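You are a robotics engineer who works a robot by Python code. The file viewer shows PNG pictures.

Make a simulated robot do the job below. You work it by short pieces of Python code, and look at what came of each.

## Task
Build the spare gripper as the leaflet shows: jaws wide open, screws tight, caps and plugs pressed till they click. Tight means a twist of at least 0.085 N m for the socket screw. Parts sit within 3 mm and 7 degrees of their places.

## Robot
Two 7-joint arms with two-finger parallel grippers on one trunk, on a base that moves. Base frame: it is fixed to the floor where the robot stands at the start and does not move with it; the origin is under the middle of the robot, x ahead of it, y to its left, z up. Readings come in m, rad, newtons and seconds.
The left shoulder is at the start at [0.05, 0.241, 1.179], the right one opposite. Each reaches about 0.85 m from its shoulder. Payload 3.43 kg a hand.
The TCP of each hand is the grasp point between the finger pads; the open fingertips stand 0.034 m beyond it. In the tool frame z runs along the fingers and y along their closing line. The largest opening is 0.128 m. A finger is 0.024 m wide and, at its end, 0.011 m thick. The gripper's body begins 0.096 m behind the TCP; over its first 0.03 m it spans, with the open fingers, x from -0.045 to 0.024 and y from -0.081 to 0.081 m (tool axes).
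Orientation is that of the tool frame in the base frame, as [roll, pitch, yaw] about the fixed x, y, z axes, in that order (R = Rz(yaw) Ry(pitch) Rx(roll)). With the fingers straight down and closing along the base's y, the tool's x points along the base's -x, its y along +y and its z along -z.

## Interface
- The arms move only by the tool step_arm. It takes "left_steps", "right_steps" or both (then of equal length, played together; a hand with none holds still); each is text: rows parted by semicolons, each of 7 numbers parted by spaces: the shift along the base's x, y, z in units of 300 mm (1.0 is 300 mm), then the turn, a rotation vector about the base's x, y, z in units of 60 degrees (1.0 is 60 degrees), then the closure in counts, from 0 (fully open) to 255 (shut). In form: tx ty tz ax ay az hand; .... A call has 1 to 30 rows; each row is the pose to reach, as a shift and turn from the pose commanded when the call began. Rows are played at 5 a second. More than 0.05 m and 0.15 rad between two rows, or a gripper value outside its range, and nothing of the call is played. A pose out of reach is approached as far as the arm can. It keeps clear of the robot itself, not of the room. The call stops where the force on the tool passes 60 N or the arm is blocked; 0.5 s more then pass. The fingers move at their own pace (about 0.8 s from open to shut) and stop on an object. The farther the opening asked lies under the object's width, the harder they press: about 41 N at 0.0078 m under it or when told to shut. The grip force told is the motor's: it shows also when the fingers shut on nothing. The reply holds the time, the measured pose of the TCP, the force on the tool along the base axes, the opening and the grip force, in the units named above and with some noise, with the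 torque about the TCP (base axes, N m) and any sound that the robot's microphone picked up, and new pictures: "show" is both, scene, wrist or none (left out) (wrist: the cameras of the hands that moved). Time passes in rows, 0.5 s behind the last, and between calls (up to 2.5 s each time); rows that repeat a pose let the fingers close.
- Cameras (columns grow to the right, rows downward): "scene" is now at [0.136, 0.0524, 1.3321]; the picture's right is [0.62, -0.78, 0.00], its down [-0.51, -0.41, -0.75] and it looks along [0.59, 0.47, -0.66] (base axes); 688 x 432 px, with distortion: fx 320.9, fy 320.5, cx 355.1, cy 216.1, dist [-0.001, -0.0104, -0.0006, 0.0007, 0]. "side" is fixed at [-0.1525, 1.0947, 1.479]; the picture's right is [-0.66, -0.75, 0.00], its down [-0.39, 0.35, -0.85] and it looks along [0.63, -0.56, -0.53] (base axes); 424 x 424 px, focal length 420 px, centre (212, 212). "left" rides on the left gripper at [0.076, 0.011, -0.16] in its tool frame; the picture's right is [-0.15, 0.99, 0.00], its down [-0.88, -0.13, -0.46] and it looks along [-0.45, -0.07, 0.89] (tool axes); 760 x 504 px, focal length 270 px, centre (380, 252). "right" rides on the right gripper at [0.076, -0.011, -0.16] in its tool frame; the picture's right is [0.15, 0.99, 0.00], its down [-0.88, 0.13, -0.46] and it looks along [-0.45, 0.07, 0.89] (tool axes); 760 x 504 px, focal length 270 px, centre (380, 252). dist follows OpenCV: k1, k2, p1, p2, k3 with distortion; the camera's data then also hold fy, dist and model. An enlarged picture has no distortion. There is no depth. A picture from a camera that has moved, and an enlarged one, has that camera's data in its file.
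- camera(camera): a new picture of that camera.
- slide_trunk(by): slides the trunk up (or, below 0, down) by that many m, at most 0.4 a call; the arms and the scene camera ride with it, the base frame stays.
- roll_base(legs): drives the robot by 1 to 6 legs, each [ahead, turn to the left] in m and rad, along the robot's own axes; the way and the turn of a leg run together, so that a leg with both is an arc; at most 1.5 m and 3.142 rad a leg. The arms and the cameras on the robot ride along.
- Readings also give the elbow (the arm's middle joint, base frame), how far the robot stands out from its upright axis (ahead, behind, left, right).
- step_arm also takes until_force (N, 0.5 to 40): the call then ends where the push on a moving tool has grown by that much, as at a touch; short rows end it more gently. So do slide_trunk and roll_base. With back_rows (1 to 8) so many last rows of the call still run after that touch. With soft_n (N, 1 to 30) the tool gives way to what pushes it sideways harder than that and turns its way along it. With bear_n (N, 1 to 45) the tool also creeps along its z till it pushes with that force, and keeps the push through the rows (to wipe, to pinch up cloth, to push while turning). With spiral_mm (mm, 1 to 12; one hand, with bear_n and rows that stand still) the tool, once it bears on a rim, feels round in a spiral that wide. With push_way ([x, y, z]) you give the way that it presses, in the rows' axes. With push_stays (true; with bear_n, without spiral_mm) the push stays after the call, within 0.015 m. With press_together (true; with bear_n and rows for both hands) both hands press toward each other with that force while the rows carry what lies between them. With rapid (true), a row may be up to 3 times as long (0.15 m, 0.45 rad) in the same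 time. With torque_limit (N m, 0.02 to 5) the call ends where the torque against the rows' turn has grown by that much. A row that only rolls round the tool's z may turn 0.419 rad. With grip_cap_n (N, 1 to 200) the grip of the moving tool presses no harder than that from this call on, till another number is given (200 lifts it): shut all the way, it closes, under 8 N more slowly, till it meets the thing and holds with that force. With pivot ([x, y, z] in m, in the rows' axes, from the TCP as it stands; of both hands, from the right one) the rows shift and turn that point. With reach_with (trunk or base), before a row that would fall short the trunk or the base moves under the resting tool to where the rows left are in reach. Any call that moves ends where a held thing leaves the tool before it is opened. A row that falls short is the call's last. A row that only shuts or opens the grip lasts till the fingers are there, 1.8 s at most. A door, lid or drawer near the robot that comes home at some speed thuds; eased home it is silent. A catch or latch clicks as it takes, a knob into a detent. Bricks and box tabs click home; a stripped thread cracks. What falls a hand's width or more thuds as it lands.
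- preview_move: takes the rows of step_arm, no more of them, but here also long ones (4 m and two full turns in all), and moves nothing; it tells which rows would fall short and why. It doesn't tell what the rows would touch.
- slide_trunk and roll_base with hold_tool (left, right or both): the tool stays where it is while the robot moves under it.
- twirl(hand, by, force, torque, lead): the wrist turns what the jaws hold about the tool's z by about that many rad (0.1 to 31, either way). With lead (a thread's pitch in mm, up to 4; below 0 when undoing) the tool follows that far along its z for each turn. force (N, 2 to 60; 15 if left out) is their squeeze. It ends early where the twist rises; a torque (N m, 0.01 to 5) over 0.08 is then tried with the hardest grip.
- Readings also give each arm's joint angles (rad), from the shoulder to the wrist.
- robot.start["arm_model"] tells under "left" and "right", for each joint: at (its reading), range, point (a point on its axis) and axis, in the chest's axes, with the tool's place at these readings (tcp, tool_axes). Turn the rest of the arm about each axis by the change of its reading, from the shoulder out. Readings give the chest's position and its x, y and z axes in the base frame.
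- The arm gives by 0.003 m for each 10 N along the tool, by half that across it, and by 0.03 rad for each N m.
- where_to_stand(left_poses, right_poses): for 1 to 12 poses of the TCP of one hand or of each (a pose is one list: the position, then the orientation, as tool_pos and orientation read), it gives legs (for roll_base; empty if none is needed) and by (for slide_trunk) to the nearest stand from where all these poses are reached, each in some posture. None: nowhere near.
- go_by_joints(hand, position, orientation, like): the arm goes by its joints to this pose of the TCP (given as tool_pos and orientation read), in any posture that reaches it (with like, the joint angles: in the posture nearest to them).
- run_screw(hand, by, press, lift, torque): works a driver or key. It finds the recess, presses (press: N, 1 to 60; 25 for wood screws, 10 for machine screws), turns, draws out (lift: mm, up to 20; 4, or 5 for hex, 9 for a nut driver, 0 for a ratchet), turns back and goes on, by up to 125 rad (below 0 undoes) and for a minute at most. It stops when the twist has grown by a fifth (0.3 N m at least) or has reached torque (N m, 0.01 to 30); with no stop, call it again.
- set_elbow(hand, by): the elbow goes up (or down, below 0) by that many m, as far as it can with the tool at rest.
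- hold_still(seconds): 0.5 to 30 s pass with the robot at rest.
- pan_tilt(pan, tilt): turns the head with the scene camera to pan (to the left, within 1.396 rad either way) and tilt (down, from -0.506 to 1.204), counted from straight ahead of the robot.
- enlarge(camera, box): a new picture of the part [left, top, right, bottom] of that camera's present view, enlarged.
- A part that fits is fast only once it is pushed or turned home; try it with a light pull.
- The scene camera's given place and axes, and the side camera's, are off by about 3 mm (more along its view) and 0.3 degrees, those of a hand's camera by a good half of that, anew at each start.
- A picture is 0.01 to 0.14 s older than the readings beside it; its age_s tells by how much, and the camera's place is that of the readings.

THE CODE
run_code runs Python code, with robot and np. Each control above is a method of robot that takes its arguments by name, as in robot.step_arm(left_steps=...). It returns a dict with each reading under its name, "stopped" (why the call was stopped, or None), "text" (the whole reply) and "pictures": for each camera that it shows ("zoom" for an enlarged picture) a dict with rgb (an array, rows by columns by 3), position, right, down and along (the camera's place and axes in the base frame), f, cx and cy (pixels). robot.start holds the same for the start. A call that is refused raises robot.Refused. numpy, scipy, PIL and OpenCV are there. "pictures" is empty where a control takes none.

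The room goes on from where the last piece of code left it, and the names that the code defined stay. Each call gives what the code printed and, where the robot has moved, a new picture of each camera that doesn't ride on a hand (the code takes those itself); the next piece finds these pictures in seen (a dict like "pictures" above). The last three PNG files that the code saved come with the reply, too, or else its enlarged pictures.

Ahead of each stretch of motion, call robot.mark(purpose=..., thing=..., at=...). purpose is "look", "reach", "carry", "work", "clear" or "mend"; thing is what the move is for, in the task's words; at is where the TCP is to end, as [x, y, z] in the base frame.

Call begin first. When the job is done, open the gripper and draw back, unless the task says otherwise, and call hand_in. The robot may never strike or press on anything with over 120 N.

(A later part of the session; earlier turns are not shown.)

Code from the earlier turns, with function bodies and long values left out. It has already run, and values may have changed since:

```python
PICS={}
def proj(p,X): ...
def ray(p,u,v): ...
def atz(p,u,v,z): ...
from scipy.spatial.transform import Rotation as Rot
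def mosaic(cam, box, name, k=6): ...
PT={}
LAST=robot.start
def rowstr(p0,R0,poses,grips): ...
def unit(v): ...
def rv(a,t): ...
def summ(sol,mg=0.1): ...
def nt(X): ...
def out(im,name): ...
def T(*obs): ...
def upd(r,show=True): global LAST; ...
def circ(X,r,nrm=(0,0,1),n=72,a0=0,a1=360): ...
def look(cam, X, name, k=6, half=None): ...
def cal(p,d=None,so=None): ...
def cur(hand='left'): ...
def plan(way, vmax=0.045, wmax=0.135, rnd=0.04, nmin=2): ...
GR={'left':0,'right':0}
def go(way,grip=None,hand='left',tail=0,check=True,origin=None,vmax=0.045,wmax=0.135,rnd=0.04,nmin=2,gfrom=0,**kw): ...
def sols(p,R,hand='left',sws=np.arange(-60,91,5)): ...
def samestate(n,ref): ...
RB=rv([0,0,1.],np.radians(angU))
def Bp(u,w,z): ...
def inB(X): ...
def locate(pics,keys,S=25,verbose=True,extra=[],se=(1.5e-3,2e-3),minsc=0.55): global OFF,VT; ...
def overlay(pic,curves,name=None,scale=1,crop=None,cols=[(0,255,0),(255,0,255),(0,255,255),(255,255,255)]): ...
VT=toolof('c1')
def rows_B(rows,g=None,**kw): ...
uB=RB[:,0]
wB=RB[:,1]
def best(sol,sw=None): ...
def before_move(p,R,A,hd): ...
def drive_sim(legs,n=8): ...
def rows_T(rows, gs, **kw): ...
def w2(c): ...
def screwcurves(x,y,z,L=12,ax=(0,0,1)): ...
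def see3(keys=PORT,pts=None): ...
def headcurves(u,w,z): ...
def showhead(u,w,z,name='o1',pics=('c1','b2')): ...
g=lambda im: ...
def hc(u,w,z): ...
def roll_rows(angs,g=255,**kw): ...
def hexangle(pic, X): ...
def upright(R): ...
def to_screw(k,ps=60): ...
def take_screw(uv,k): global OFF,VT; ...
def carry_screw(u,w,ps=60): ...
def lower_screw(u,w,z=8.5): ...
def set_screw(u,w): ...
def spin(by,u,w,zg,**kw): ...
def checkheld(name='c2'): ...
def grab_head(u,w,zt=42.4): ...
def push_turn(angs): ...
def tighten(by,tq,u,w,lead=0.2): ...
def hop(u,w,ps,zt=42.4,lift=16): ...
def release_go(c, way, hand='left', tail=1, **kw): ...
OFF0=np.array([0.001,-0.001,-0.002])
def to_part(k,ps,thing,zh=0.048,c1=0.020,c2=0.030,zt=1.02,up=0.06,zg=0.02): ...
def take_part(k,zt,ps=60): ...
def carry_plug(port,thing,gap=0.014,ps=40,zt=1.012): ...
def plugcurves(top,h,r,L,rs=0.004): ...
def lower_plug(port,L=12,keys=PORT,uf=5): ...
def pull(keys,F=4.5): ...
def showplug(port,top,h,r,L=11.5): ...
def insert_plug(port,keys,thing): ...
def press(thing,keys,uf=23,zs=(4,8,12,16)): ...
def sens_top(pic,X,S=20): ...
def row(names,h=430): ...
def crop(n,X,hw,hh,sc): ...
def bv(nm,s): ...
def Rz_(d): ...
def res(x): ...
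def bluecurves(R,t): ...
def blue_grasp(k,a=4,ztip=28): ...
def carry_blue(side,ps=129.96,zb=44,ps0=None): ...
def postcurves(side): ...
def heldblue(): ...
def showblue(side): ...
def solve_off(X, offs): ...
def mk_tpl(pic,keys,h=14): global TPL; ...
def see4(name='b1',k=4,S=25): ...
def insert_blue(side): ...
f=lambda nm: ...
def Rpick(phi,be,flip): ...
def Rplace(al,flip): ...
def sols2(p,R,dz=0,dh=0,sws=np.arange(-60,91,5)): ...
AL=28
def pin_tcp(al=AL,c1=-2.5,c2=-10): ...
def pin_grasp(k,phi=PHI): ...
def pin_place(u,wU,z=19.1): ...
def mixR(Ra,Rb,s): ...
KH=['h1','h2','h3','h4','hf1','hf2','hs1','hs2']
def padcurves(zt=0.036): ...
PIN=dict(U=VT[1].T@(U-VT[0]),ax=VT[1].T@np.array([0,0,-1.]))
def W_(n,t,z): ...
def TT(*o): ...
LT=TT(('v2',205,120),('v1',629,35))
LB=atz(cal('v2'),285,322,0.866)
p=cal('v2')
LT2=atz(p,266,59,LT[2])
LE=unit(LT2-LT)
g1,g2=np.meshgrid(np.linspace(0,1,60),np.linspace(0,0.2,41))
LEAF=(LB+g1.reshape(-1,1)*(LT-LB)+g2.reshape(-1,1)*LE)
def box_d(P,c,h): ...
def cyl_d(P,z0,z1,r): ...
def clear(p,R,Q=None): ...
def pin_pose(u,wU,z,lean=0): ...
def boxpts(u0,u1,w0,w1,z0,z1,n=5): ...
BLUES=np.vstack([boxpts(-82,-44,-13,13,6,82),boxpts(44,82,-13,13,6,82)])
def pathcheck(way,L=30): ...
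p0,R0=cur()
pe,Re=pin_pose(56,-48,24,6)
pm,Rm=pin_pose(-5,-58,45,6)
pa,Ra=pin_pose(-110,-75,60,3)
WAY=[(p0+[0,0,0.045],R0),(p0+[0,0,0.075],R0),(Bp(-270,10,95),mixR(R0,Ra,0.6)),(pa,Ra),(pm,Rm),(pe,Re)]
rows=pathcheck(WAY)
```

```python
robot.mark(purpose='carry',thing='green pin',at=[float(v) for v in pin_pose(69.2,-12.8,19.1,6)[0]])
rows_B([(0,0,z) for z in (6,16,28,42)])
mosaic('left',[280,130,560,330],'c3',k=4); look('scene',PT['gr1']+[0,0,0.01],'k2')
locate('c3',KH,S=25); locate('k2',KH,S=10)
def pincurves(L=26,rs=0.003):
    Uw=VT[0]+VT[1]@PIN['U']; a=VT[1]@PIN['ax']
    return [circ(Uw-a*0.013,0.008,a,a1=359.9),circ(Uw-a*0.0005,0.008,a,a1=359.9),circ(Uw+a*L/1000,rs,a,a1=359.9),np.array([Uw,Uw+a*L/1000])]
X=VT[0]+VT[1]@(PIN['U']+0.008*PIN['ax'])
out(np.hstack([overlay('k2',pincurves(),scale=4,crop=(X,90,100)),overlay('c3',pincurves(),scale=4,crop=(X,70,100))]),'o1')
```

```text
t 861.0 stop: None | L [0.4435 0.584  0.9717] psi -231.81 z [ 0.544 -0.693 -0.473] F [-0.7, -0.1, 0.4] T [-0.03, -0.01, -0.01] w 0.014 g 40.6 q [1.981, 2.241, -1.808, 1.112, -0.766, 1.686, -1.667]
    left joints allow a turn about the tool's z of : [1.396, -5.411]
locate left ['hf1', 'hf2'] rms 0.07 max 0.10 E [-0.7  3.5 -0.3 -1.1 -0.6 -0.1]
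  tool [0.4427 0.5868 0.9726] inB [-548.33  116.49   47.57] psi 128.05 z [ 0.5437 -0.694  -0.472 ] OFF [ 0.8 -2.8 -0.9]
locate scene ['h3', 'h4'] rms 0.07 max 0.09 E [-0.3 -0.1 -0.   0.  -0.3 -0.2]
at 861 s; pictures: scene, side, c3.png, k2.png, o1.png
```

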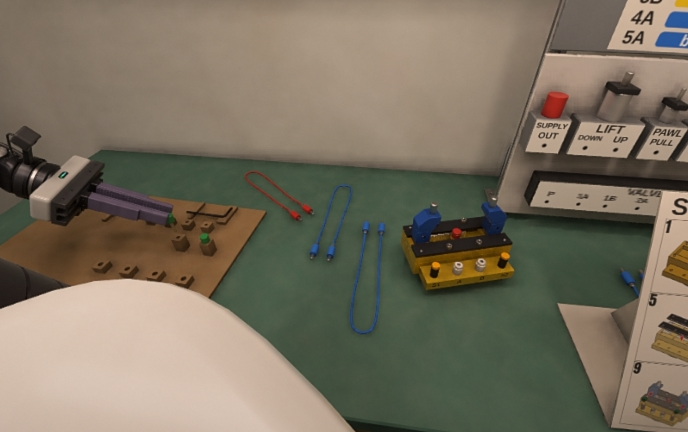

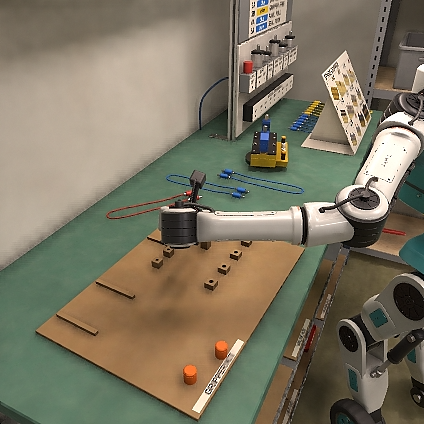

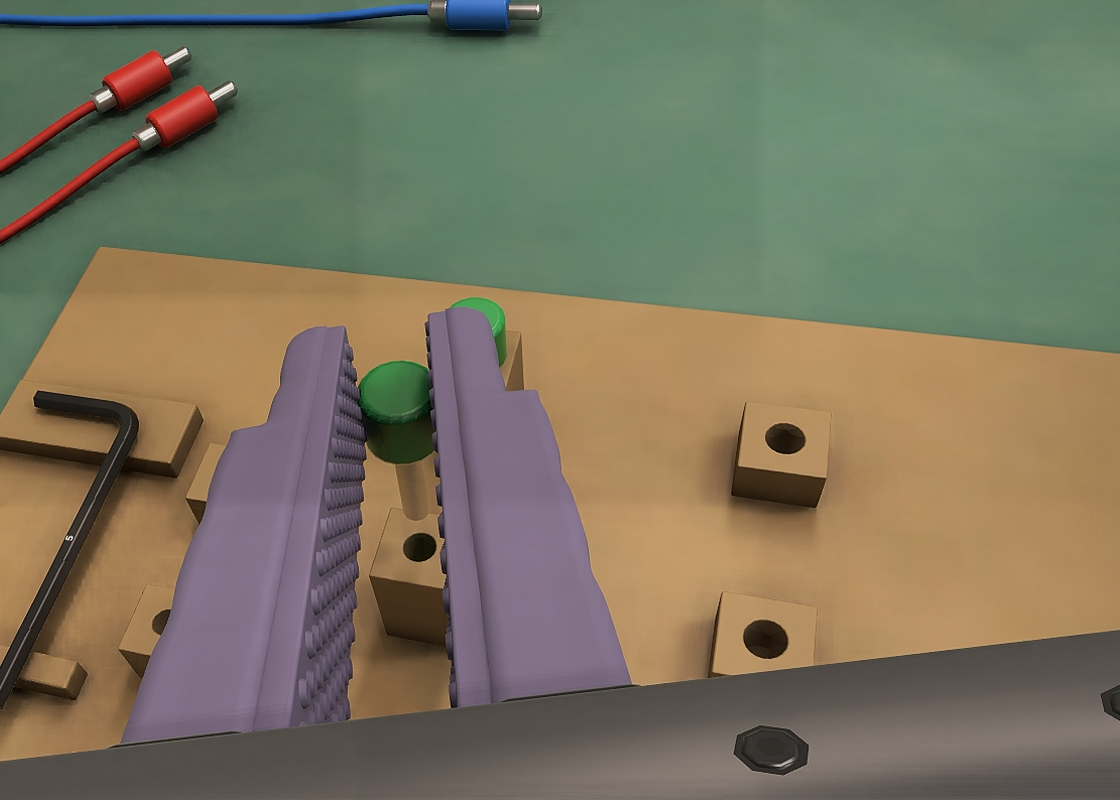

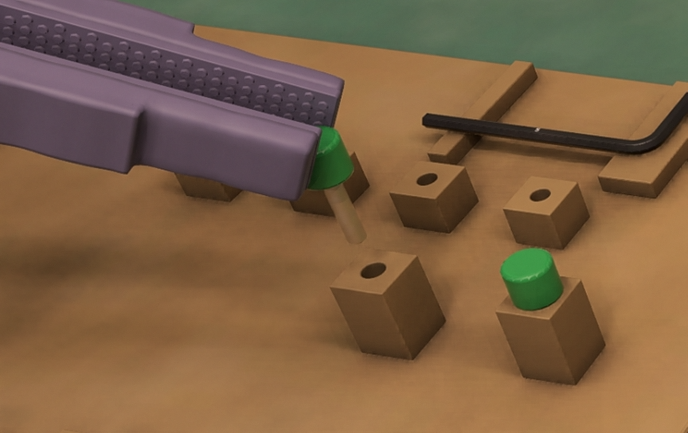

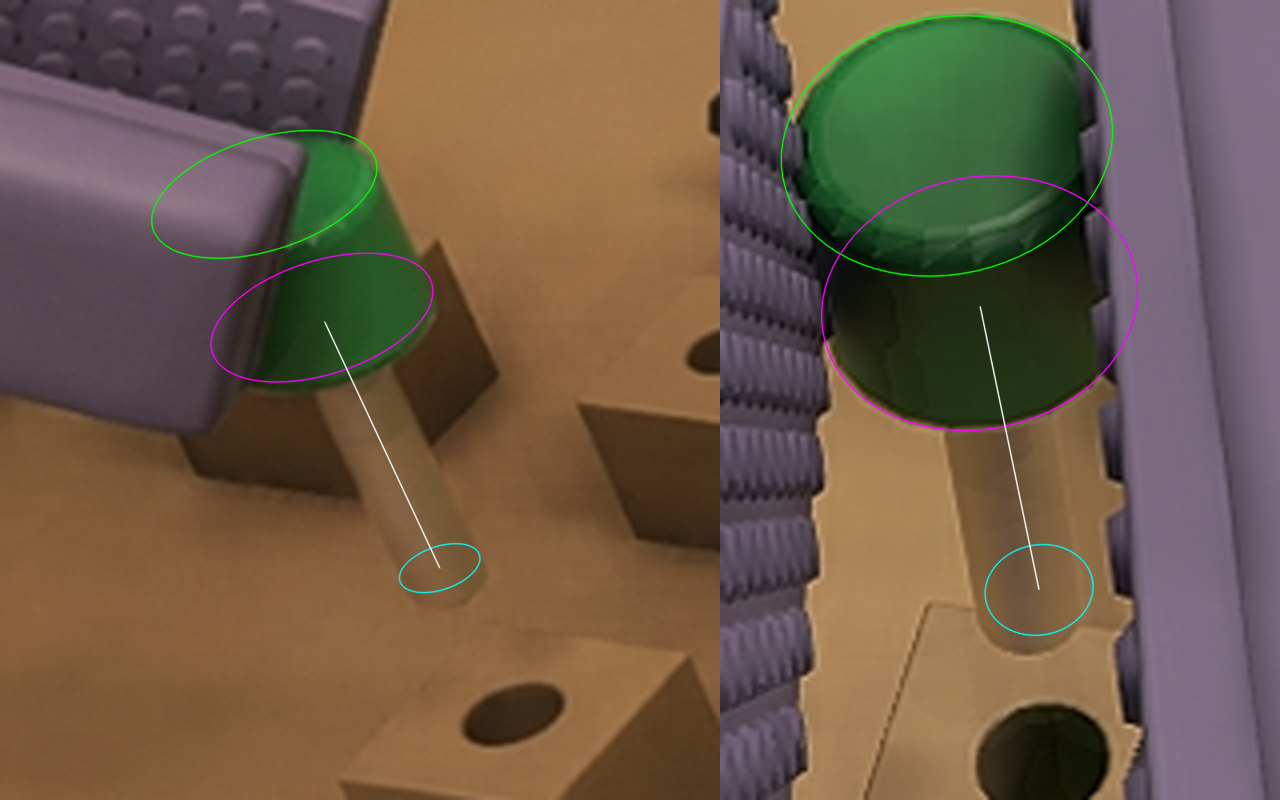

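```python
PIN['ax']=unit(PIN['ax']+[0,-0.02,0]); PIN['U'][1]=-0.0007; PIN['U']+=0.0005*PIN['ax']; LP=27.7
held=PIN['U']+PIN['ax']*LP/1000
p0,R0=cur(); pe,Re=pin_pose(57,-47,24,6); pm,Rm=pin_pose(-5,-58,45,6); pa,Ra=pin_pose(-110,-75,60,3)
WAY=[(p0+[0,0,0.033],R0),(Bp(-270,10,95),mixR(R0,Ra,0.6)),(pa+OFF0,Ra),(pm+OFF0,Rm),(pe+OFF0,Re)]
go(WAY,rnd=0.02,tail=1)
mosaic('left',[270,130,520,330],'b1',k=4); look('side',Bp(60,-30,20),'b3'); look('scene',Bp(60,-30,20),'b2')
print(nt(np.array(LAST['left_elbow'])))
```

```text
t 865.7 stop: None | L [ 0.6838 -0.0019  0.9714] psi 40.72 z [ 0.418  0.238 -0.877] F [-0.2, 0.0, 0.7] T [0.02, 0.01, 0.02] w 0.014 g 40.7 q [1.745, 0.356, -1.798, 1.503, -1.866, 1.599, -0.977]
    left joints allow a turn about the tool's z of : [1.92, -4.189]
[0.561 0.02  1.223]
at 866 s; pictures: scene, side, b1.png, b3.png, b2.png
```

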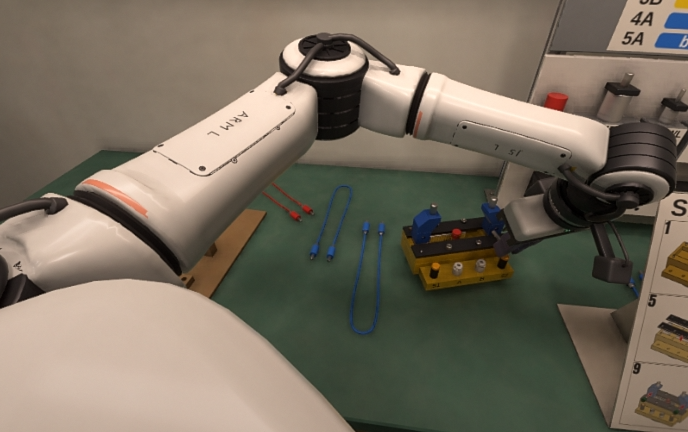

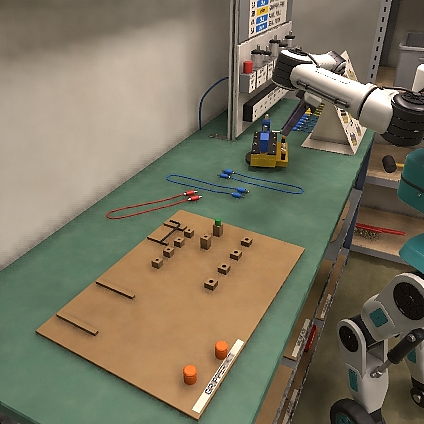

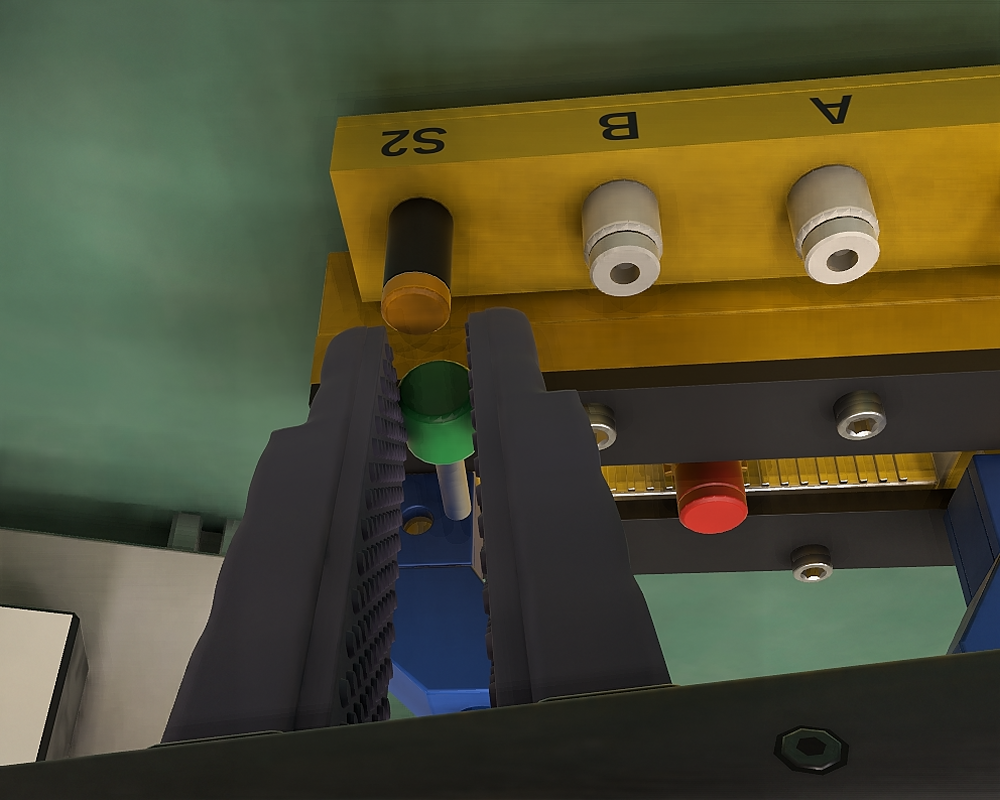

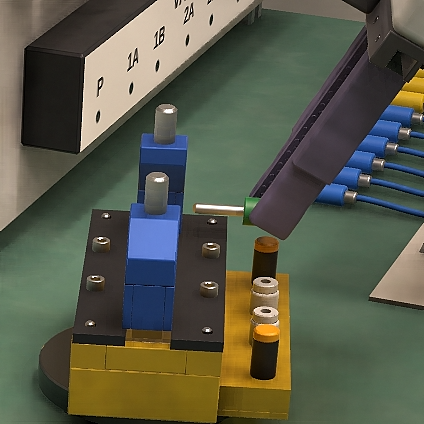

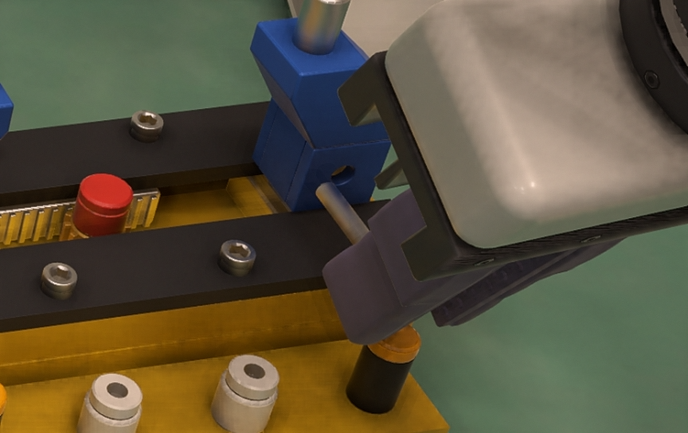

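```python
locate('b1',['pA','pB'],S=20,extra=[('b1',PT[k],np.array(uv),k) for k,uv in dict(sFL=(861.5,424.5),sBL=(813.5,570.5)).items()])
locate('b2',['pA','pB'],S=8,extra=[('b2',PT[k],np.array(uv),k) for k,uv in dict(sFL=(60,275.5),sFR=(238,253),sBR=(148,121)).items()])
locate('b3',['pA','pB'],S=8,extra=[('b3',PT[k],np.array(uv),k) for k,uv in dict(sFL=(209.7,285.3),sFR=(211,246.3),sBL=(95,279),sBR=(101.3,240.7)).items()])
HOLE=np.array([69.0,-13.05,19.15])
def showpin(hole=None,tipL=None):
    hole=HOLE if hole is None else hole
    cs=pincurves(LP)+[circ(Bp(*hole),0.0038,wB,a1=359.9)]; X=(VT[0]+VT[1]@held+Bp(*hole))/2-0.004*wB; cols=[(255,0,255),(255,0,255),(0,255,255),(255,255,255),(0,255,0)]
    g_=lambda im:(255*(im/255.)**0.7).astype(np.uint8)
    out(g_(np.hstack([overlay('b1',cs,scale=6,crop=(X,50,60),cols=cols),overlay('b2',cs,scale=8,crop=(X,40,45),cols=cols),overlay('b3',cs,scale=8,crop=(X,45,45),cols=cols)])),'o1')
    print('tip',inB(VT[0]+VT[1]@held).round(2),'U',inB(VT[0]+VT[1]@PIN['U']).round(2),'axis',(RB.T@VT[1]@PIN['ax']).round(3),{k:round(v*1000) for k,v in clear(*VT).items()})
showpin()
```

```text
locate left ['sFL', 'sBL', 'pA', 'pB'] rms 0.61 max 1.02 E [-0.5  0.5 -2.  -2.7 -1.1  3.3]
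  tool [ 0.6802 -0.0021  0.9748] inB [ 55.68 -79.69  49.77] psi 40.35 z [ 0.4185  0.2386 -0.8763] OFF [ 3.6  0.2 -3.4]
locate scene ['sFL', 'sFR', 'sBR', 'pA', 'pB'] rms 0.75 max 1.45 E [-0.9 -0.2 -1.9  1.6 -0.9  1.5]
locate side ['sFL', 'sFR', 'sBL', 'sBR', 'pA', 'pB'] rms 0.35 max 0.69 E [ 0.  -0.3  0.6  0.1 -0.1  1.9]
tip [ 59.19 -21.28  23.19] U [ 58.9  -48.98  23.06] axis [0.01  1.    0.005] {'body': 18, 'flange': 47, 'wrist': 48, 'cam': 70}
at 866 s; pictures: o1.png
```

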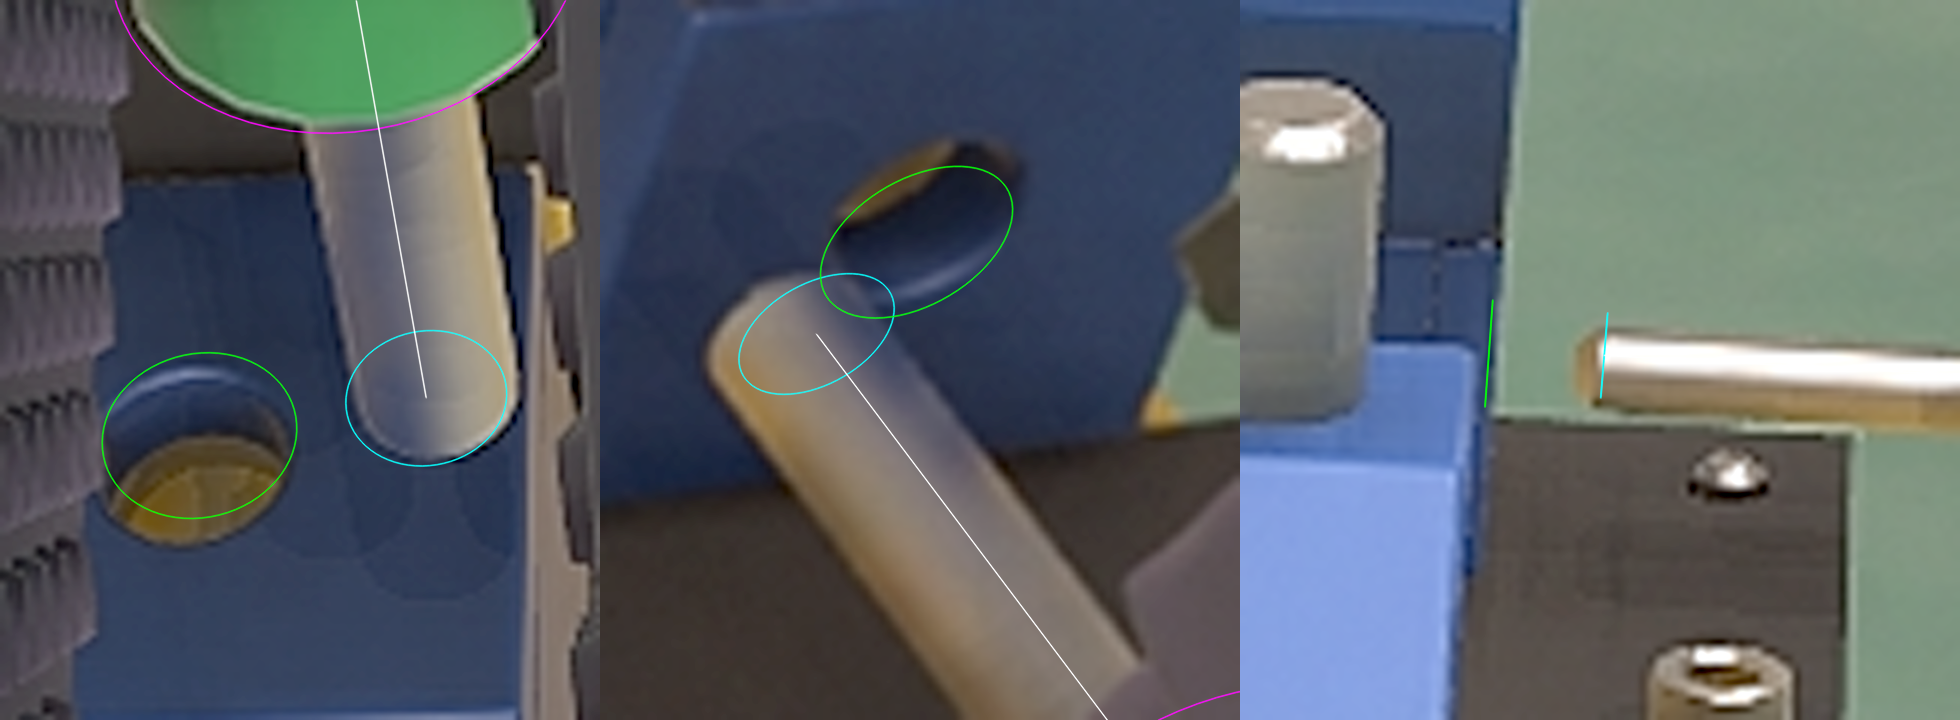

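```python
X=(VT[0]+VT[1]@held+Bp(*HOLE))/2-0.004*wB
def uvof(n,px,py):
    hw,hh,sc,x0={'b1':(50,60,6,0),'b2':(40,45,8,600),'b3':(45,45,8,1240)}[n]
    o=np.round(proj(cal(n),X)-[hw,hh]); return (n,*(o+(np.array([px-x0,py])+0.5)/sc))
print('hole',inB(TT(uvof('b1',196,455),uvof('b2',925,226))))
for n,px,py in (('b1',196,455),('b2',925,226)):
    _,a,b=uvof(n,px,py); p=cal(n); d=ray(p,a,b); s=(Bp(0,-13.2,0)-p['position'])@wB/(d@wB); print(n,inB(p['position']+s*d))
print('tip (start of chamfer)',inB(TT(uvof('b1',434,390),uvof('b2',788,338),uvof('b3',1598,369))))
look('scene',[Bp(-69,-13,20),Bp(69,-13,20),PT['pA'],PT['pB']],'b4',k=6); samestate('b4','b2')
cs=bluecurves(Rz_(129.96),Bp(69.0,-0.25,6.5))+bluecurves(Rz_(-50.04),Bp(-69.6,0.5,6.5))
g_=lambda im:(255*(im/255.)**0.6).astype(np.uint8)
out(g_(np.hstack([overlay('b4',cs,scale=6,crop=(Bp(u,-13,24),55,65),cols=[(0,255,0)]) for u in (-69,69)])),'o1')
```

```text
hole [ 69.0343 -13.1709  20.1169]
b1 [ 69.045  -13.2     20.1854]
b2 [ 69.008  -13.2     20.0885]
tip (start of chamfer) [ 58.7713 -20.753   22.4202]
at 866 s; pictures: b4.png, o1.png
```

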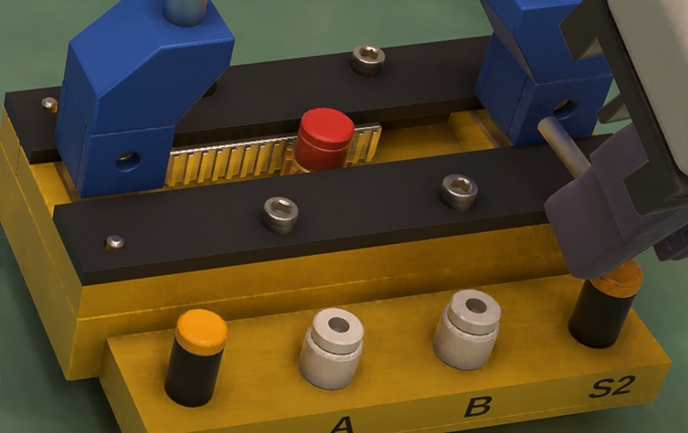

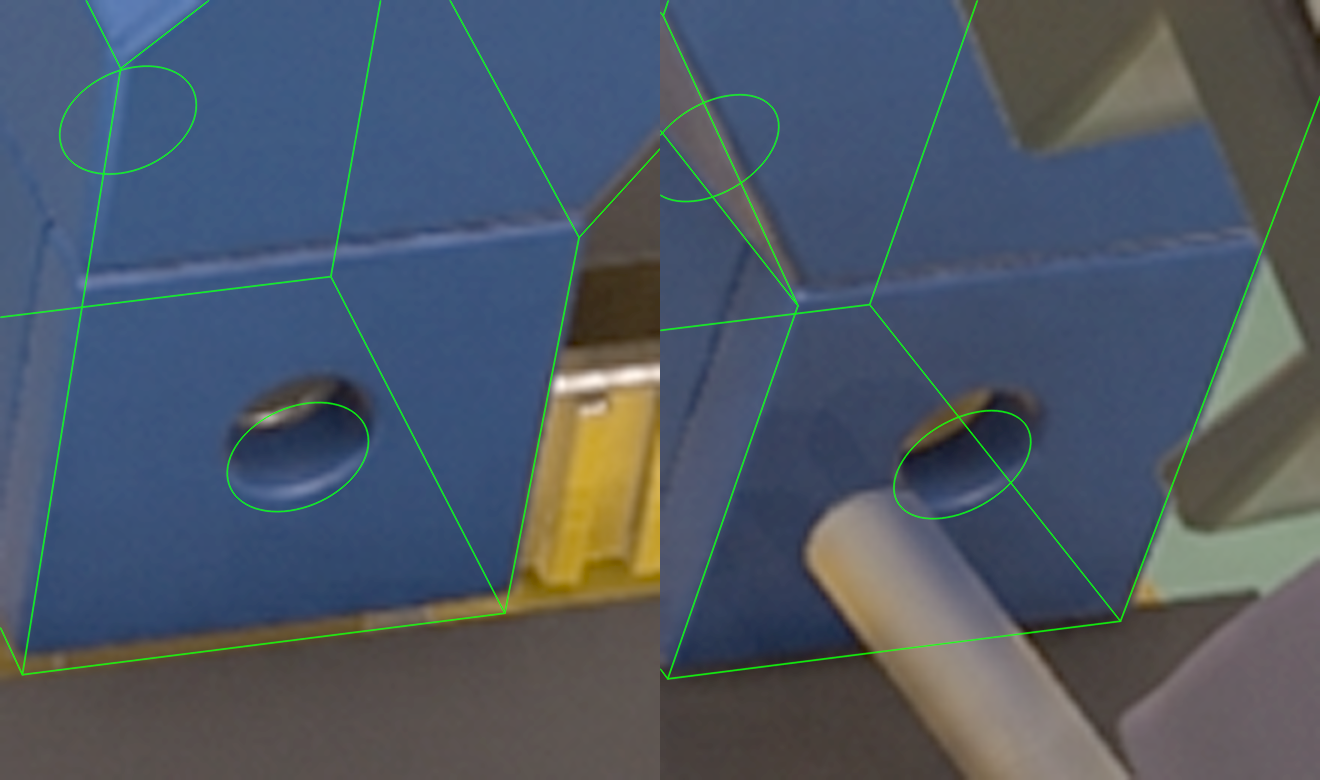

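```python
dt=VT[1].T@RB@np.array([-0.4,1.0,-0.8])/1000; PIN['U']=PIN['U']+dt; held=PIN['U']+PIN['ax']*LP/1000
HOLE=np.array([69.03,-13.17,20.1])
mk_tpl('b1',['pA','pB','sFL','sBL'],h=20)
BKP={n:PICS[n]['E'].copy() for n in ('b2','b3')}
def move_tip(tg,n=2,tail=1,fixdir=True,**kw):
    a=VT[1]@PIN['ax']; dR=Rot.from_rotvec(np.cross(a,wB)).as_matrix() if fixdir else np.eye(3)
    R=dR@VT[1]; p=Bp(*tg)-R@held; p0,R0=cur(); dp=p-VT[0]
    rows=[(p0+dp*s,mixR(R0,dR@R0,s)) for s in list(np.linspace(0,1,n+1)[1:])+[1]*tail]
    return upd(robot.step_arm(left_steps=rowstr(p0,R0,rows,[GR['left']]*len(rows)),**kw))
def seepin():
    see4(S=40); look('side',Bp(*HOLE)-0.017*wB,'b3'); look('scene',Bp(*HOLE)-0.017*wB-0.02*uB*np.sign(HOLE[0]),'b2')
    for n in ('b2','b3'): PICS[n]['E']=BKP[n]
    showpin()
move_tip(HOLE+[0,-3,0]); seepin()
```

```text
t 866.5 stop: None | L [ 0.692  -0.0073  0.9693] psi 41.89 z [ 0.413  0.248 -0.876] F [0.4, -0.4, -0.2] T [0.02, -0.03, -0.04] w 0.014 g 41.1 q [1.733, 0.323, -1.796, 1.435, -1.864, 1.595, -0.991]
    left joints allow a turn about the tool's z of : [1.92, -4.189]
['pA', 'pB', 'sFL', 'sBL'] held at [ 67.94 -17.33  20.64] psi 41.51 z [ 0.0765  0.4735 -0.8775] read [ 67.2 -74.   44.3]
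tip [ 67.94 -17.33  20.64] U [ 68.21 -45.03  20.58] axis [-0.01   1.     0.002] {'body': 14, 'flange': 36, 'wrist': 36, 'cam': 57}
at 866 s; pictures: scene, side, b3.png, b2.png, o1.png
```

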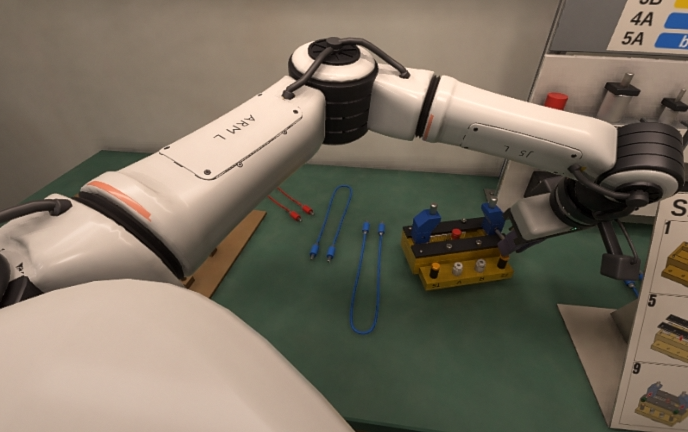

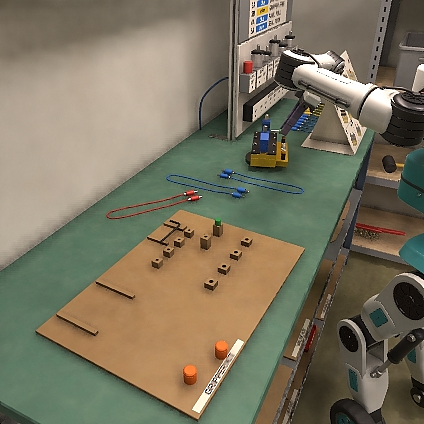

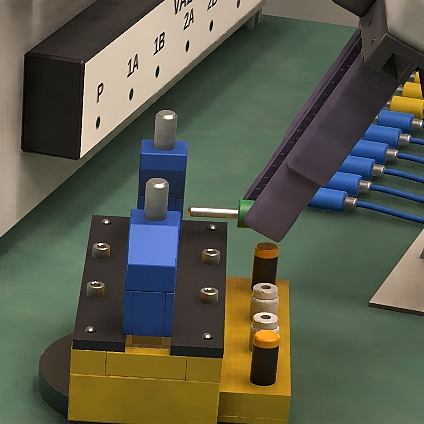

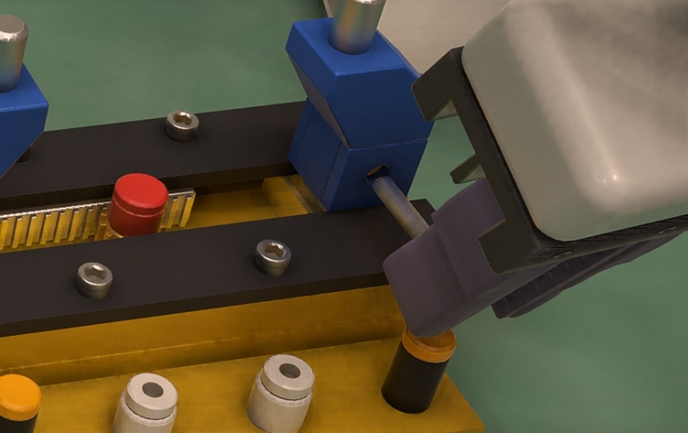

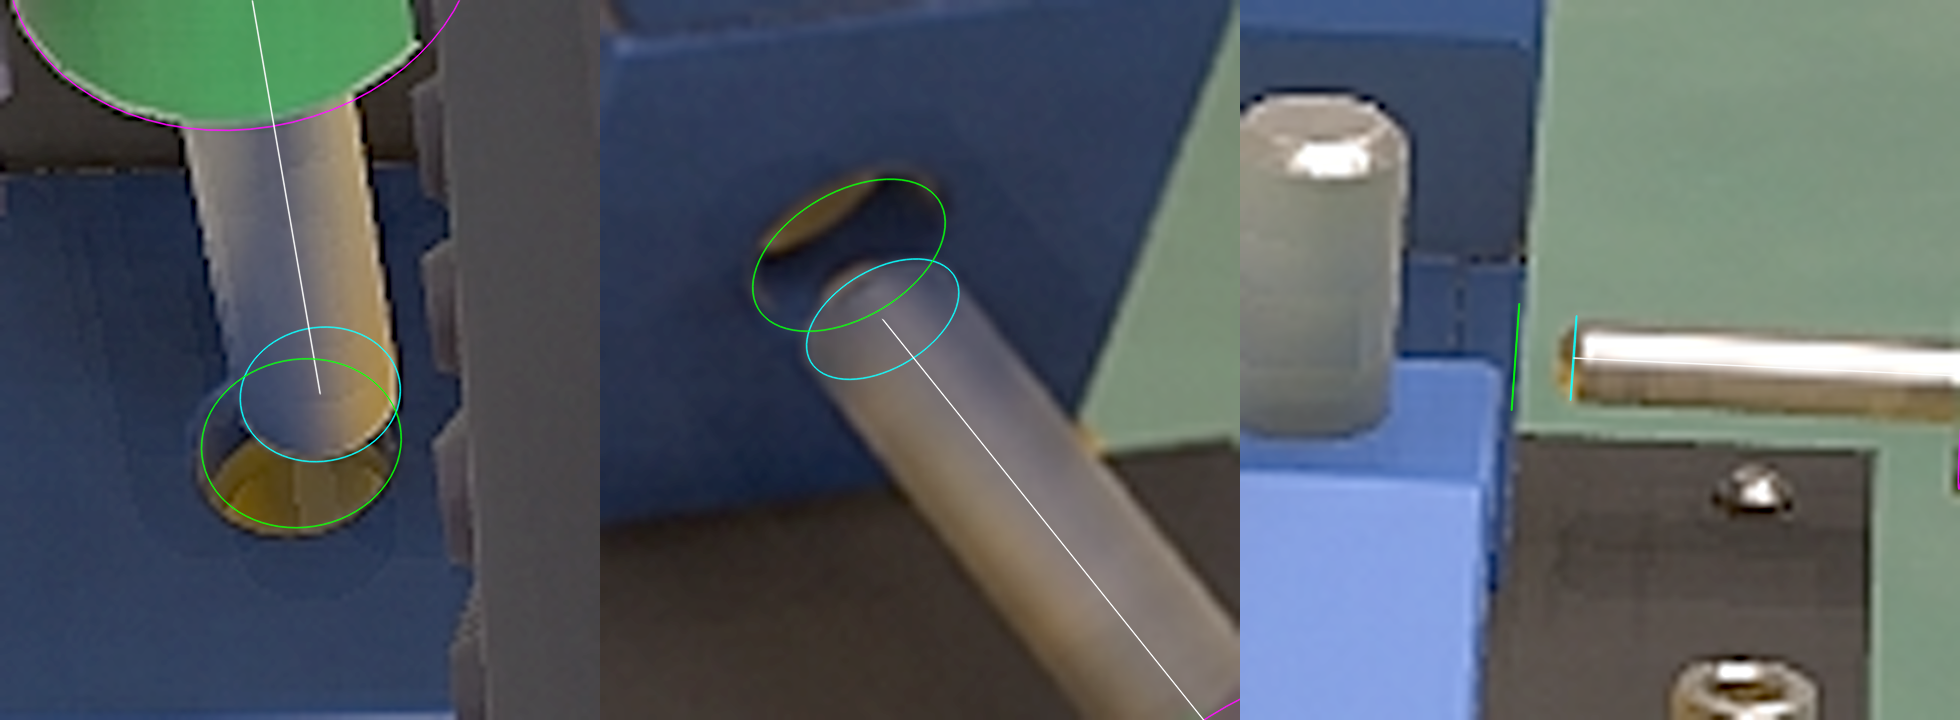

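```python
def slide_pin(du,dz,ws,uf=4):
    rows_B([(du,w_,dz) for w_ in ws],until_force=uf); seepin()
slide_pin(1.0,-0.1,[0.5,2.5,6,11,17,23,29,33])
```

```text
t 869.0 stop: stopped in row 8 (left hand): the force on the tool changed by as much as was asked; the commanded pose now lies on the row's line, as far along as the tool got | L [0.7166 0.0144 0.9701] psi 41.79 z [ 0.413  0.245 -0.877] F [-0.3, -1.0, -0.8] T [0.0, 0.02, 0.0] w 0.014 g 40.8 q [1.73, 0.363, -1.805, 1.386, -1.876, 1.557, -1.073]
    left joints allow a turn about the tool's z of : [1.92, -4.363]
    stopped in row 8 (left hand) : the force on the tool changed by as much as was asked; the commanded pose now lies on the row's line, as far along as the tool got
['pA', 'sBL'] held at [69.52 15.98 20.83] psi 41.66 z [ 0.0763  0.4722 -0.8782] read [ 66.4 -41.2  45.1]
tip [69.52 15.98 20.83] U [ 69.85 -11.71  20.82] axis [-0.012  1.     0.   ] {'body': 43, 'flange': 45, 'wrist': 34, 'cam': 50}
at 869 s; pictures: scene, side, b3.png, b2.png, o1.png
```

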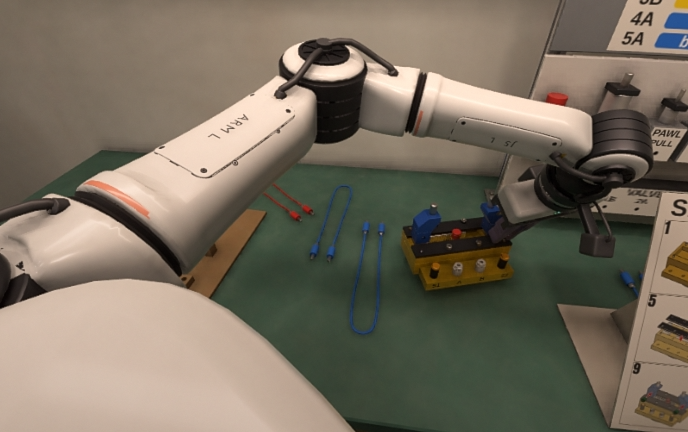

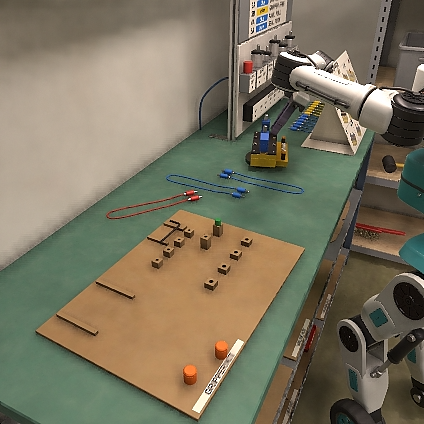

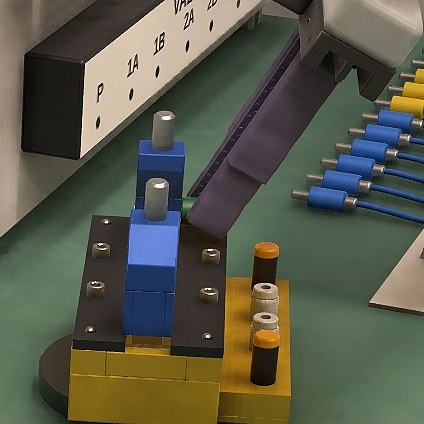

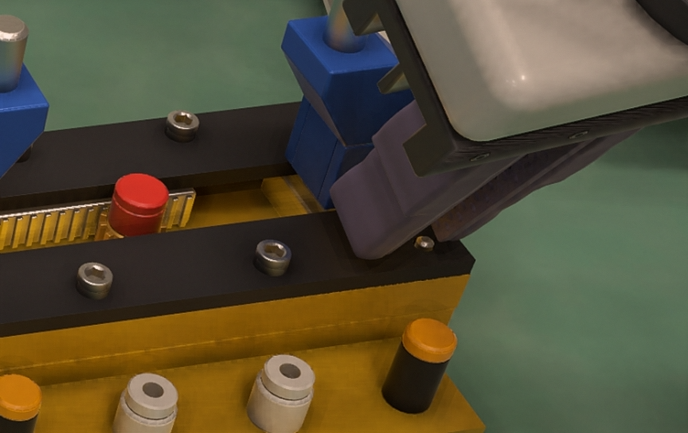

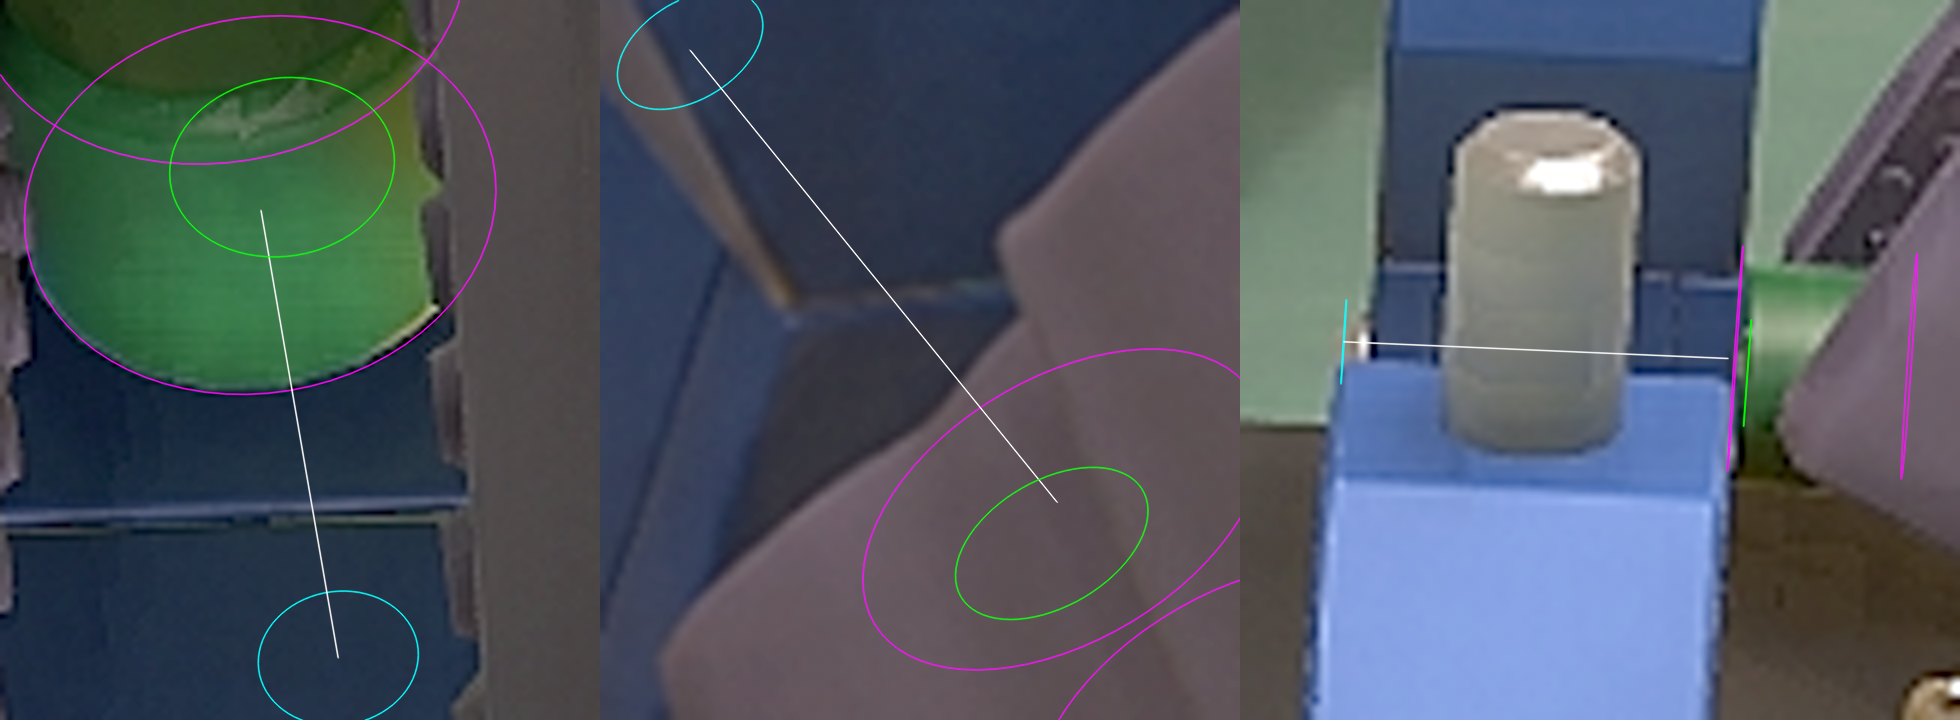

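```python
robot.mark(purpose='work',thing='green pin',at=[float(v) for v in cur()[0]+0.001*wB])
slide_pin(0,0,[2,4,6,8,10],uf=18)
```

```text
t 870.5 stop: None | L [0.7196 0.0144 0.9714] psi 41.49 z [ 0.398  0.234 -0.887] F [-11.5, -6.9, 0.3] T [-0.12, 0.3, 0.07] w 0.014 g 41.1 q [1.728, 0.37, -1.796, 1.367, -1.859, 1.55, -1.105]
    left joints allow a turn about the tool's z of : [1.92, -4.538]
['pA'] held at [68.03 19.19 18.95] psi 41.44 z [ 0.0747  0.4549 -0.8874] read [ 68.3 -38.9  46.4]
tip [68.03 19.19 18.95] U [68.2  -8.51 19.46] axis [-0.006  1.    -0.019] {'body': 48, 'flange': 50, 'wrist': 38, 'cam': 52}
at 870 s; pictures: scene, side, b3.png, b2.png, o1.png
```

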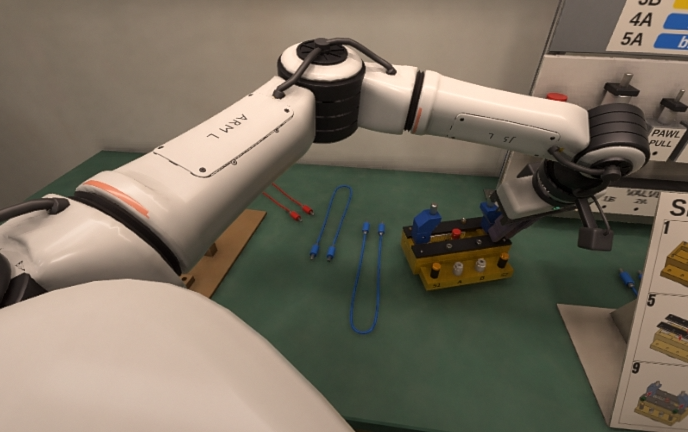

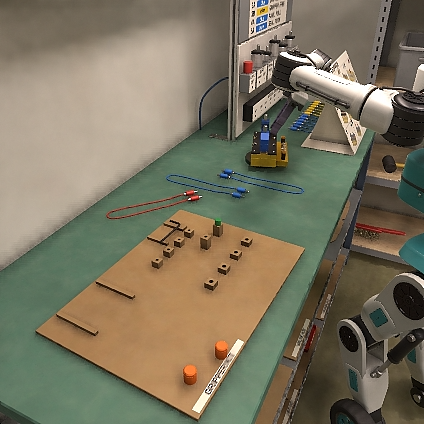

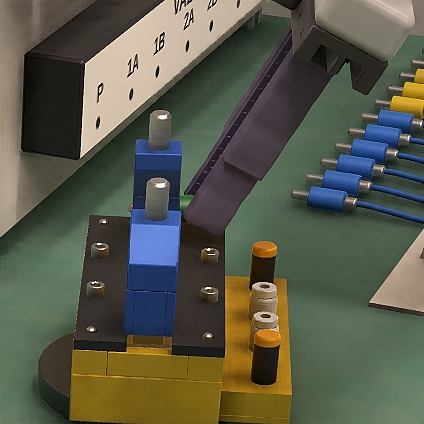

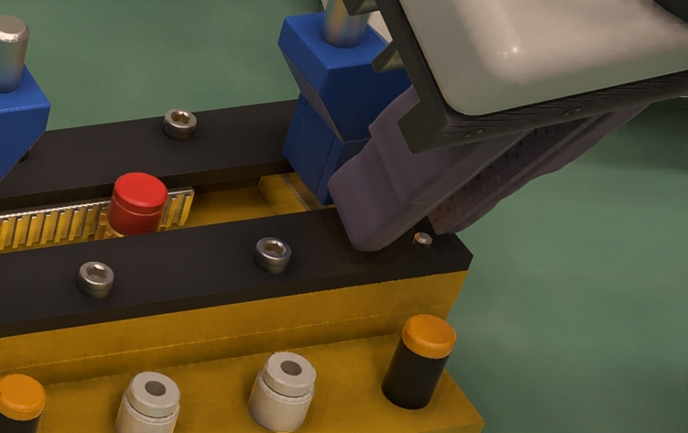

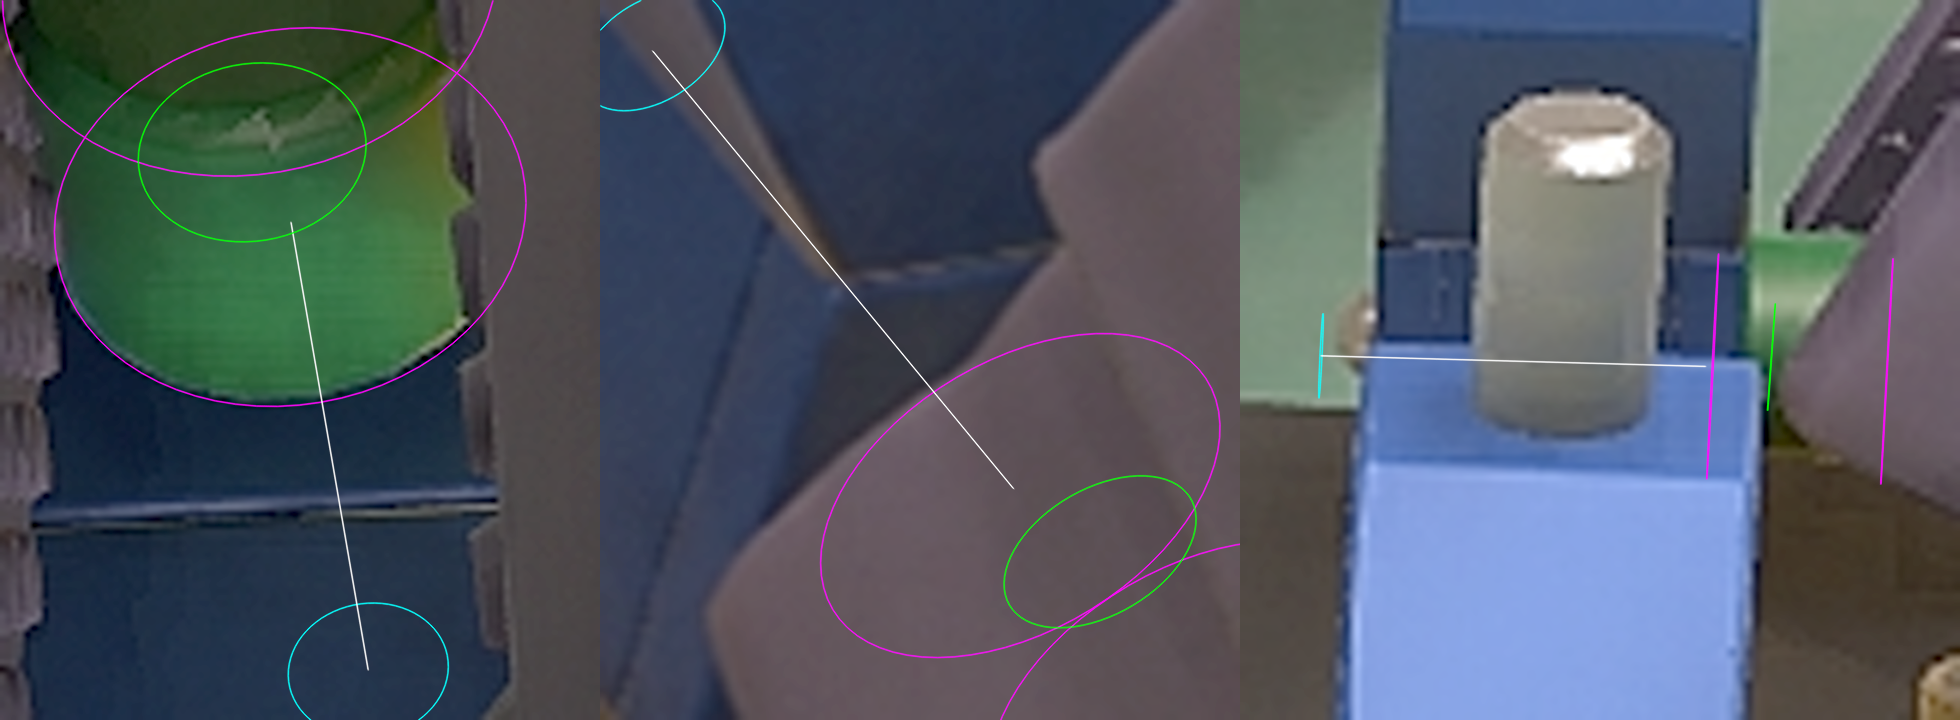

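```python
PICS['p1']=dict(PICS['b3']); PICS['p2']=dict(PICS['b2'])
r=rows_B([(0,-4,0),(0,-7.3,0),(0,-9.3,0),(0,-9.3,0)]); seepin(); print(RB.T@np.array(r['left_force']))
```

```text
t 871.4 stop: None | L [0.7181 0.0148 0.9708] psi 41.70 z [ 0.408  0.242 -0.88 ] F [-0.4, -2.1, -1.9] T [-0.12, 0.09, -0.06] w 0.014 g 40.7 q [1.731, 0.368, -1.799, 1.384, -1.869, 1.557, -1.084]
    left joints allow a turn about the tool's z of : [1.92, -4.363]
['pA'] held at [67.03 18.95 19.5 ] psi 41.52 z [ 0.0765  0.4658 -0.8816] read [ 67.  -39.8  45.8]
tip [67.03 18.95 19.5 ] U [67.28 -8.75 19.68] axis [-0.009  1.    -0.007] {'body': 47, 'flange': 49, 'wrist': 37, 'cam': 53}
[ 1.3527 -1.6553 -1.9   ]
at 871 s; pictures: scene, side, b3.png, b2.png, o1.png
```

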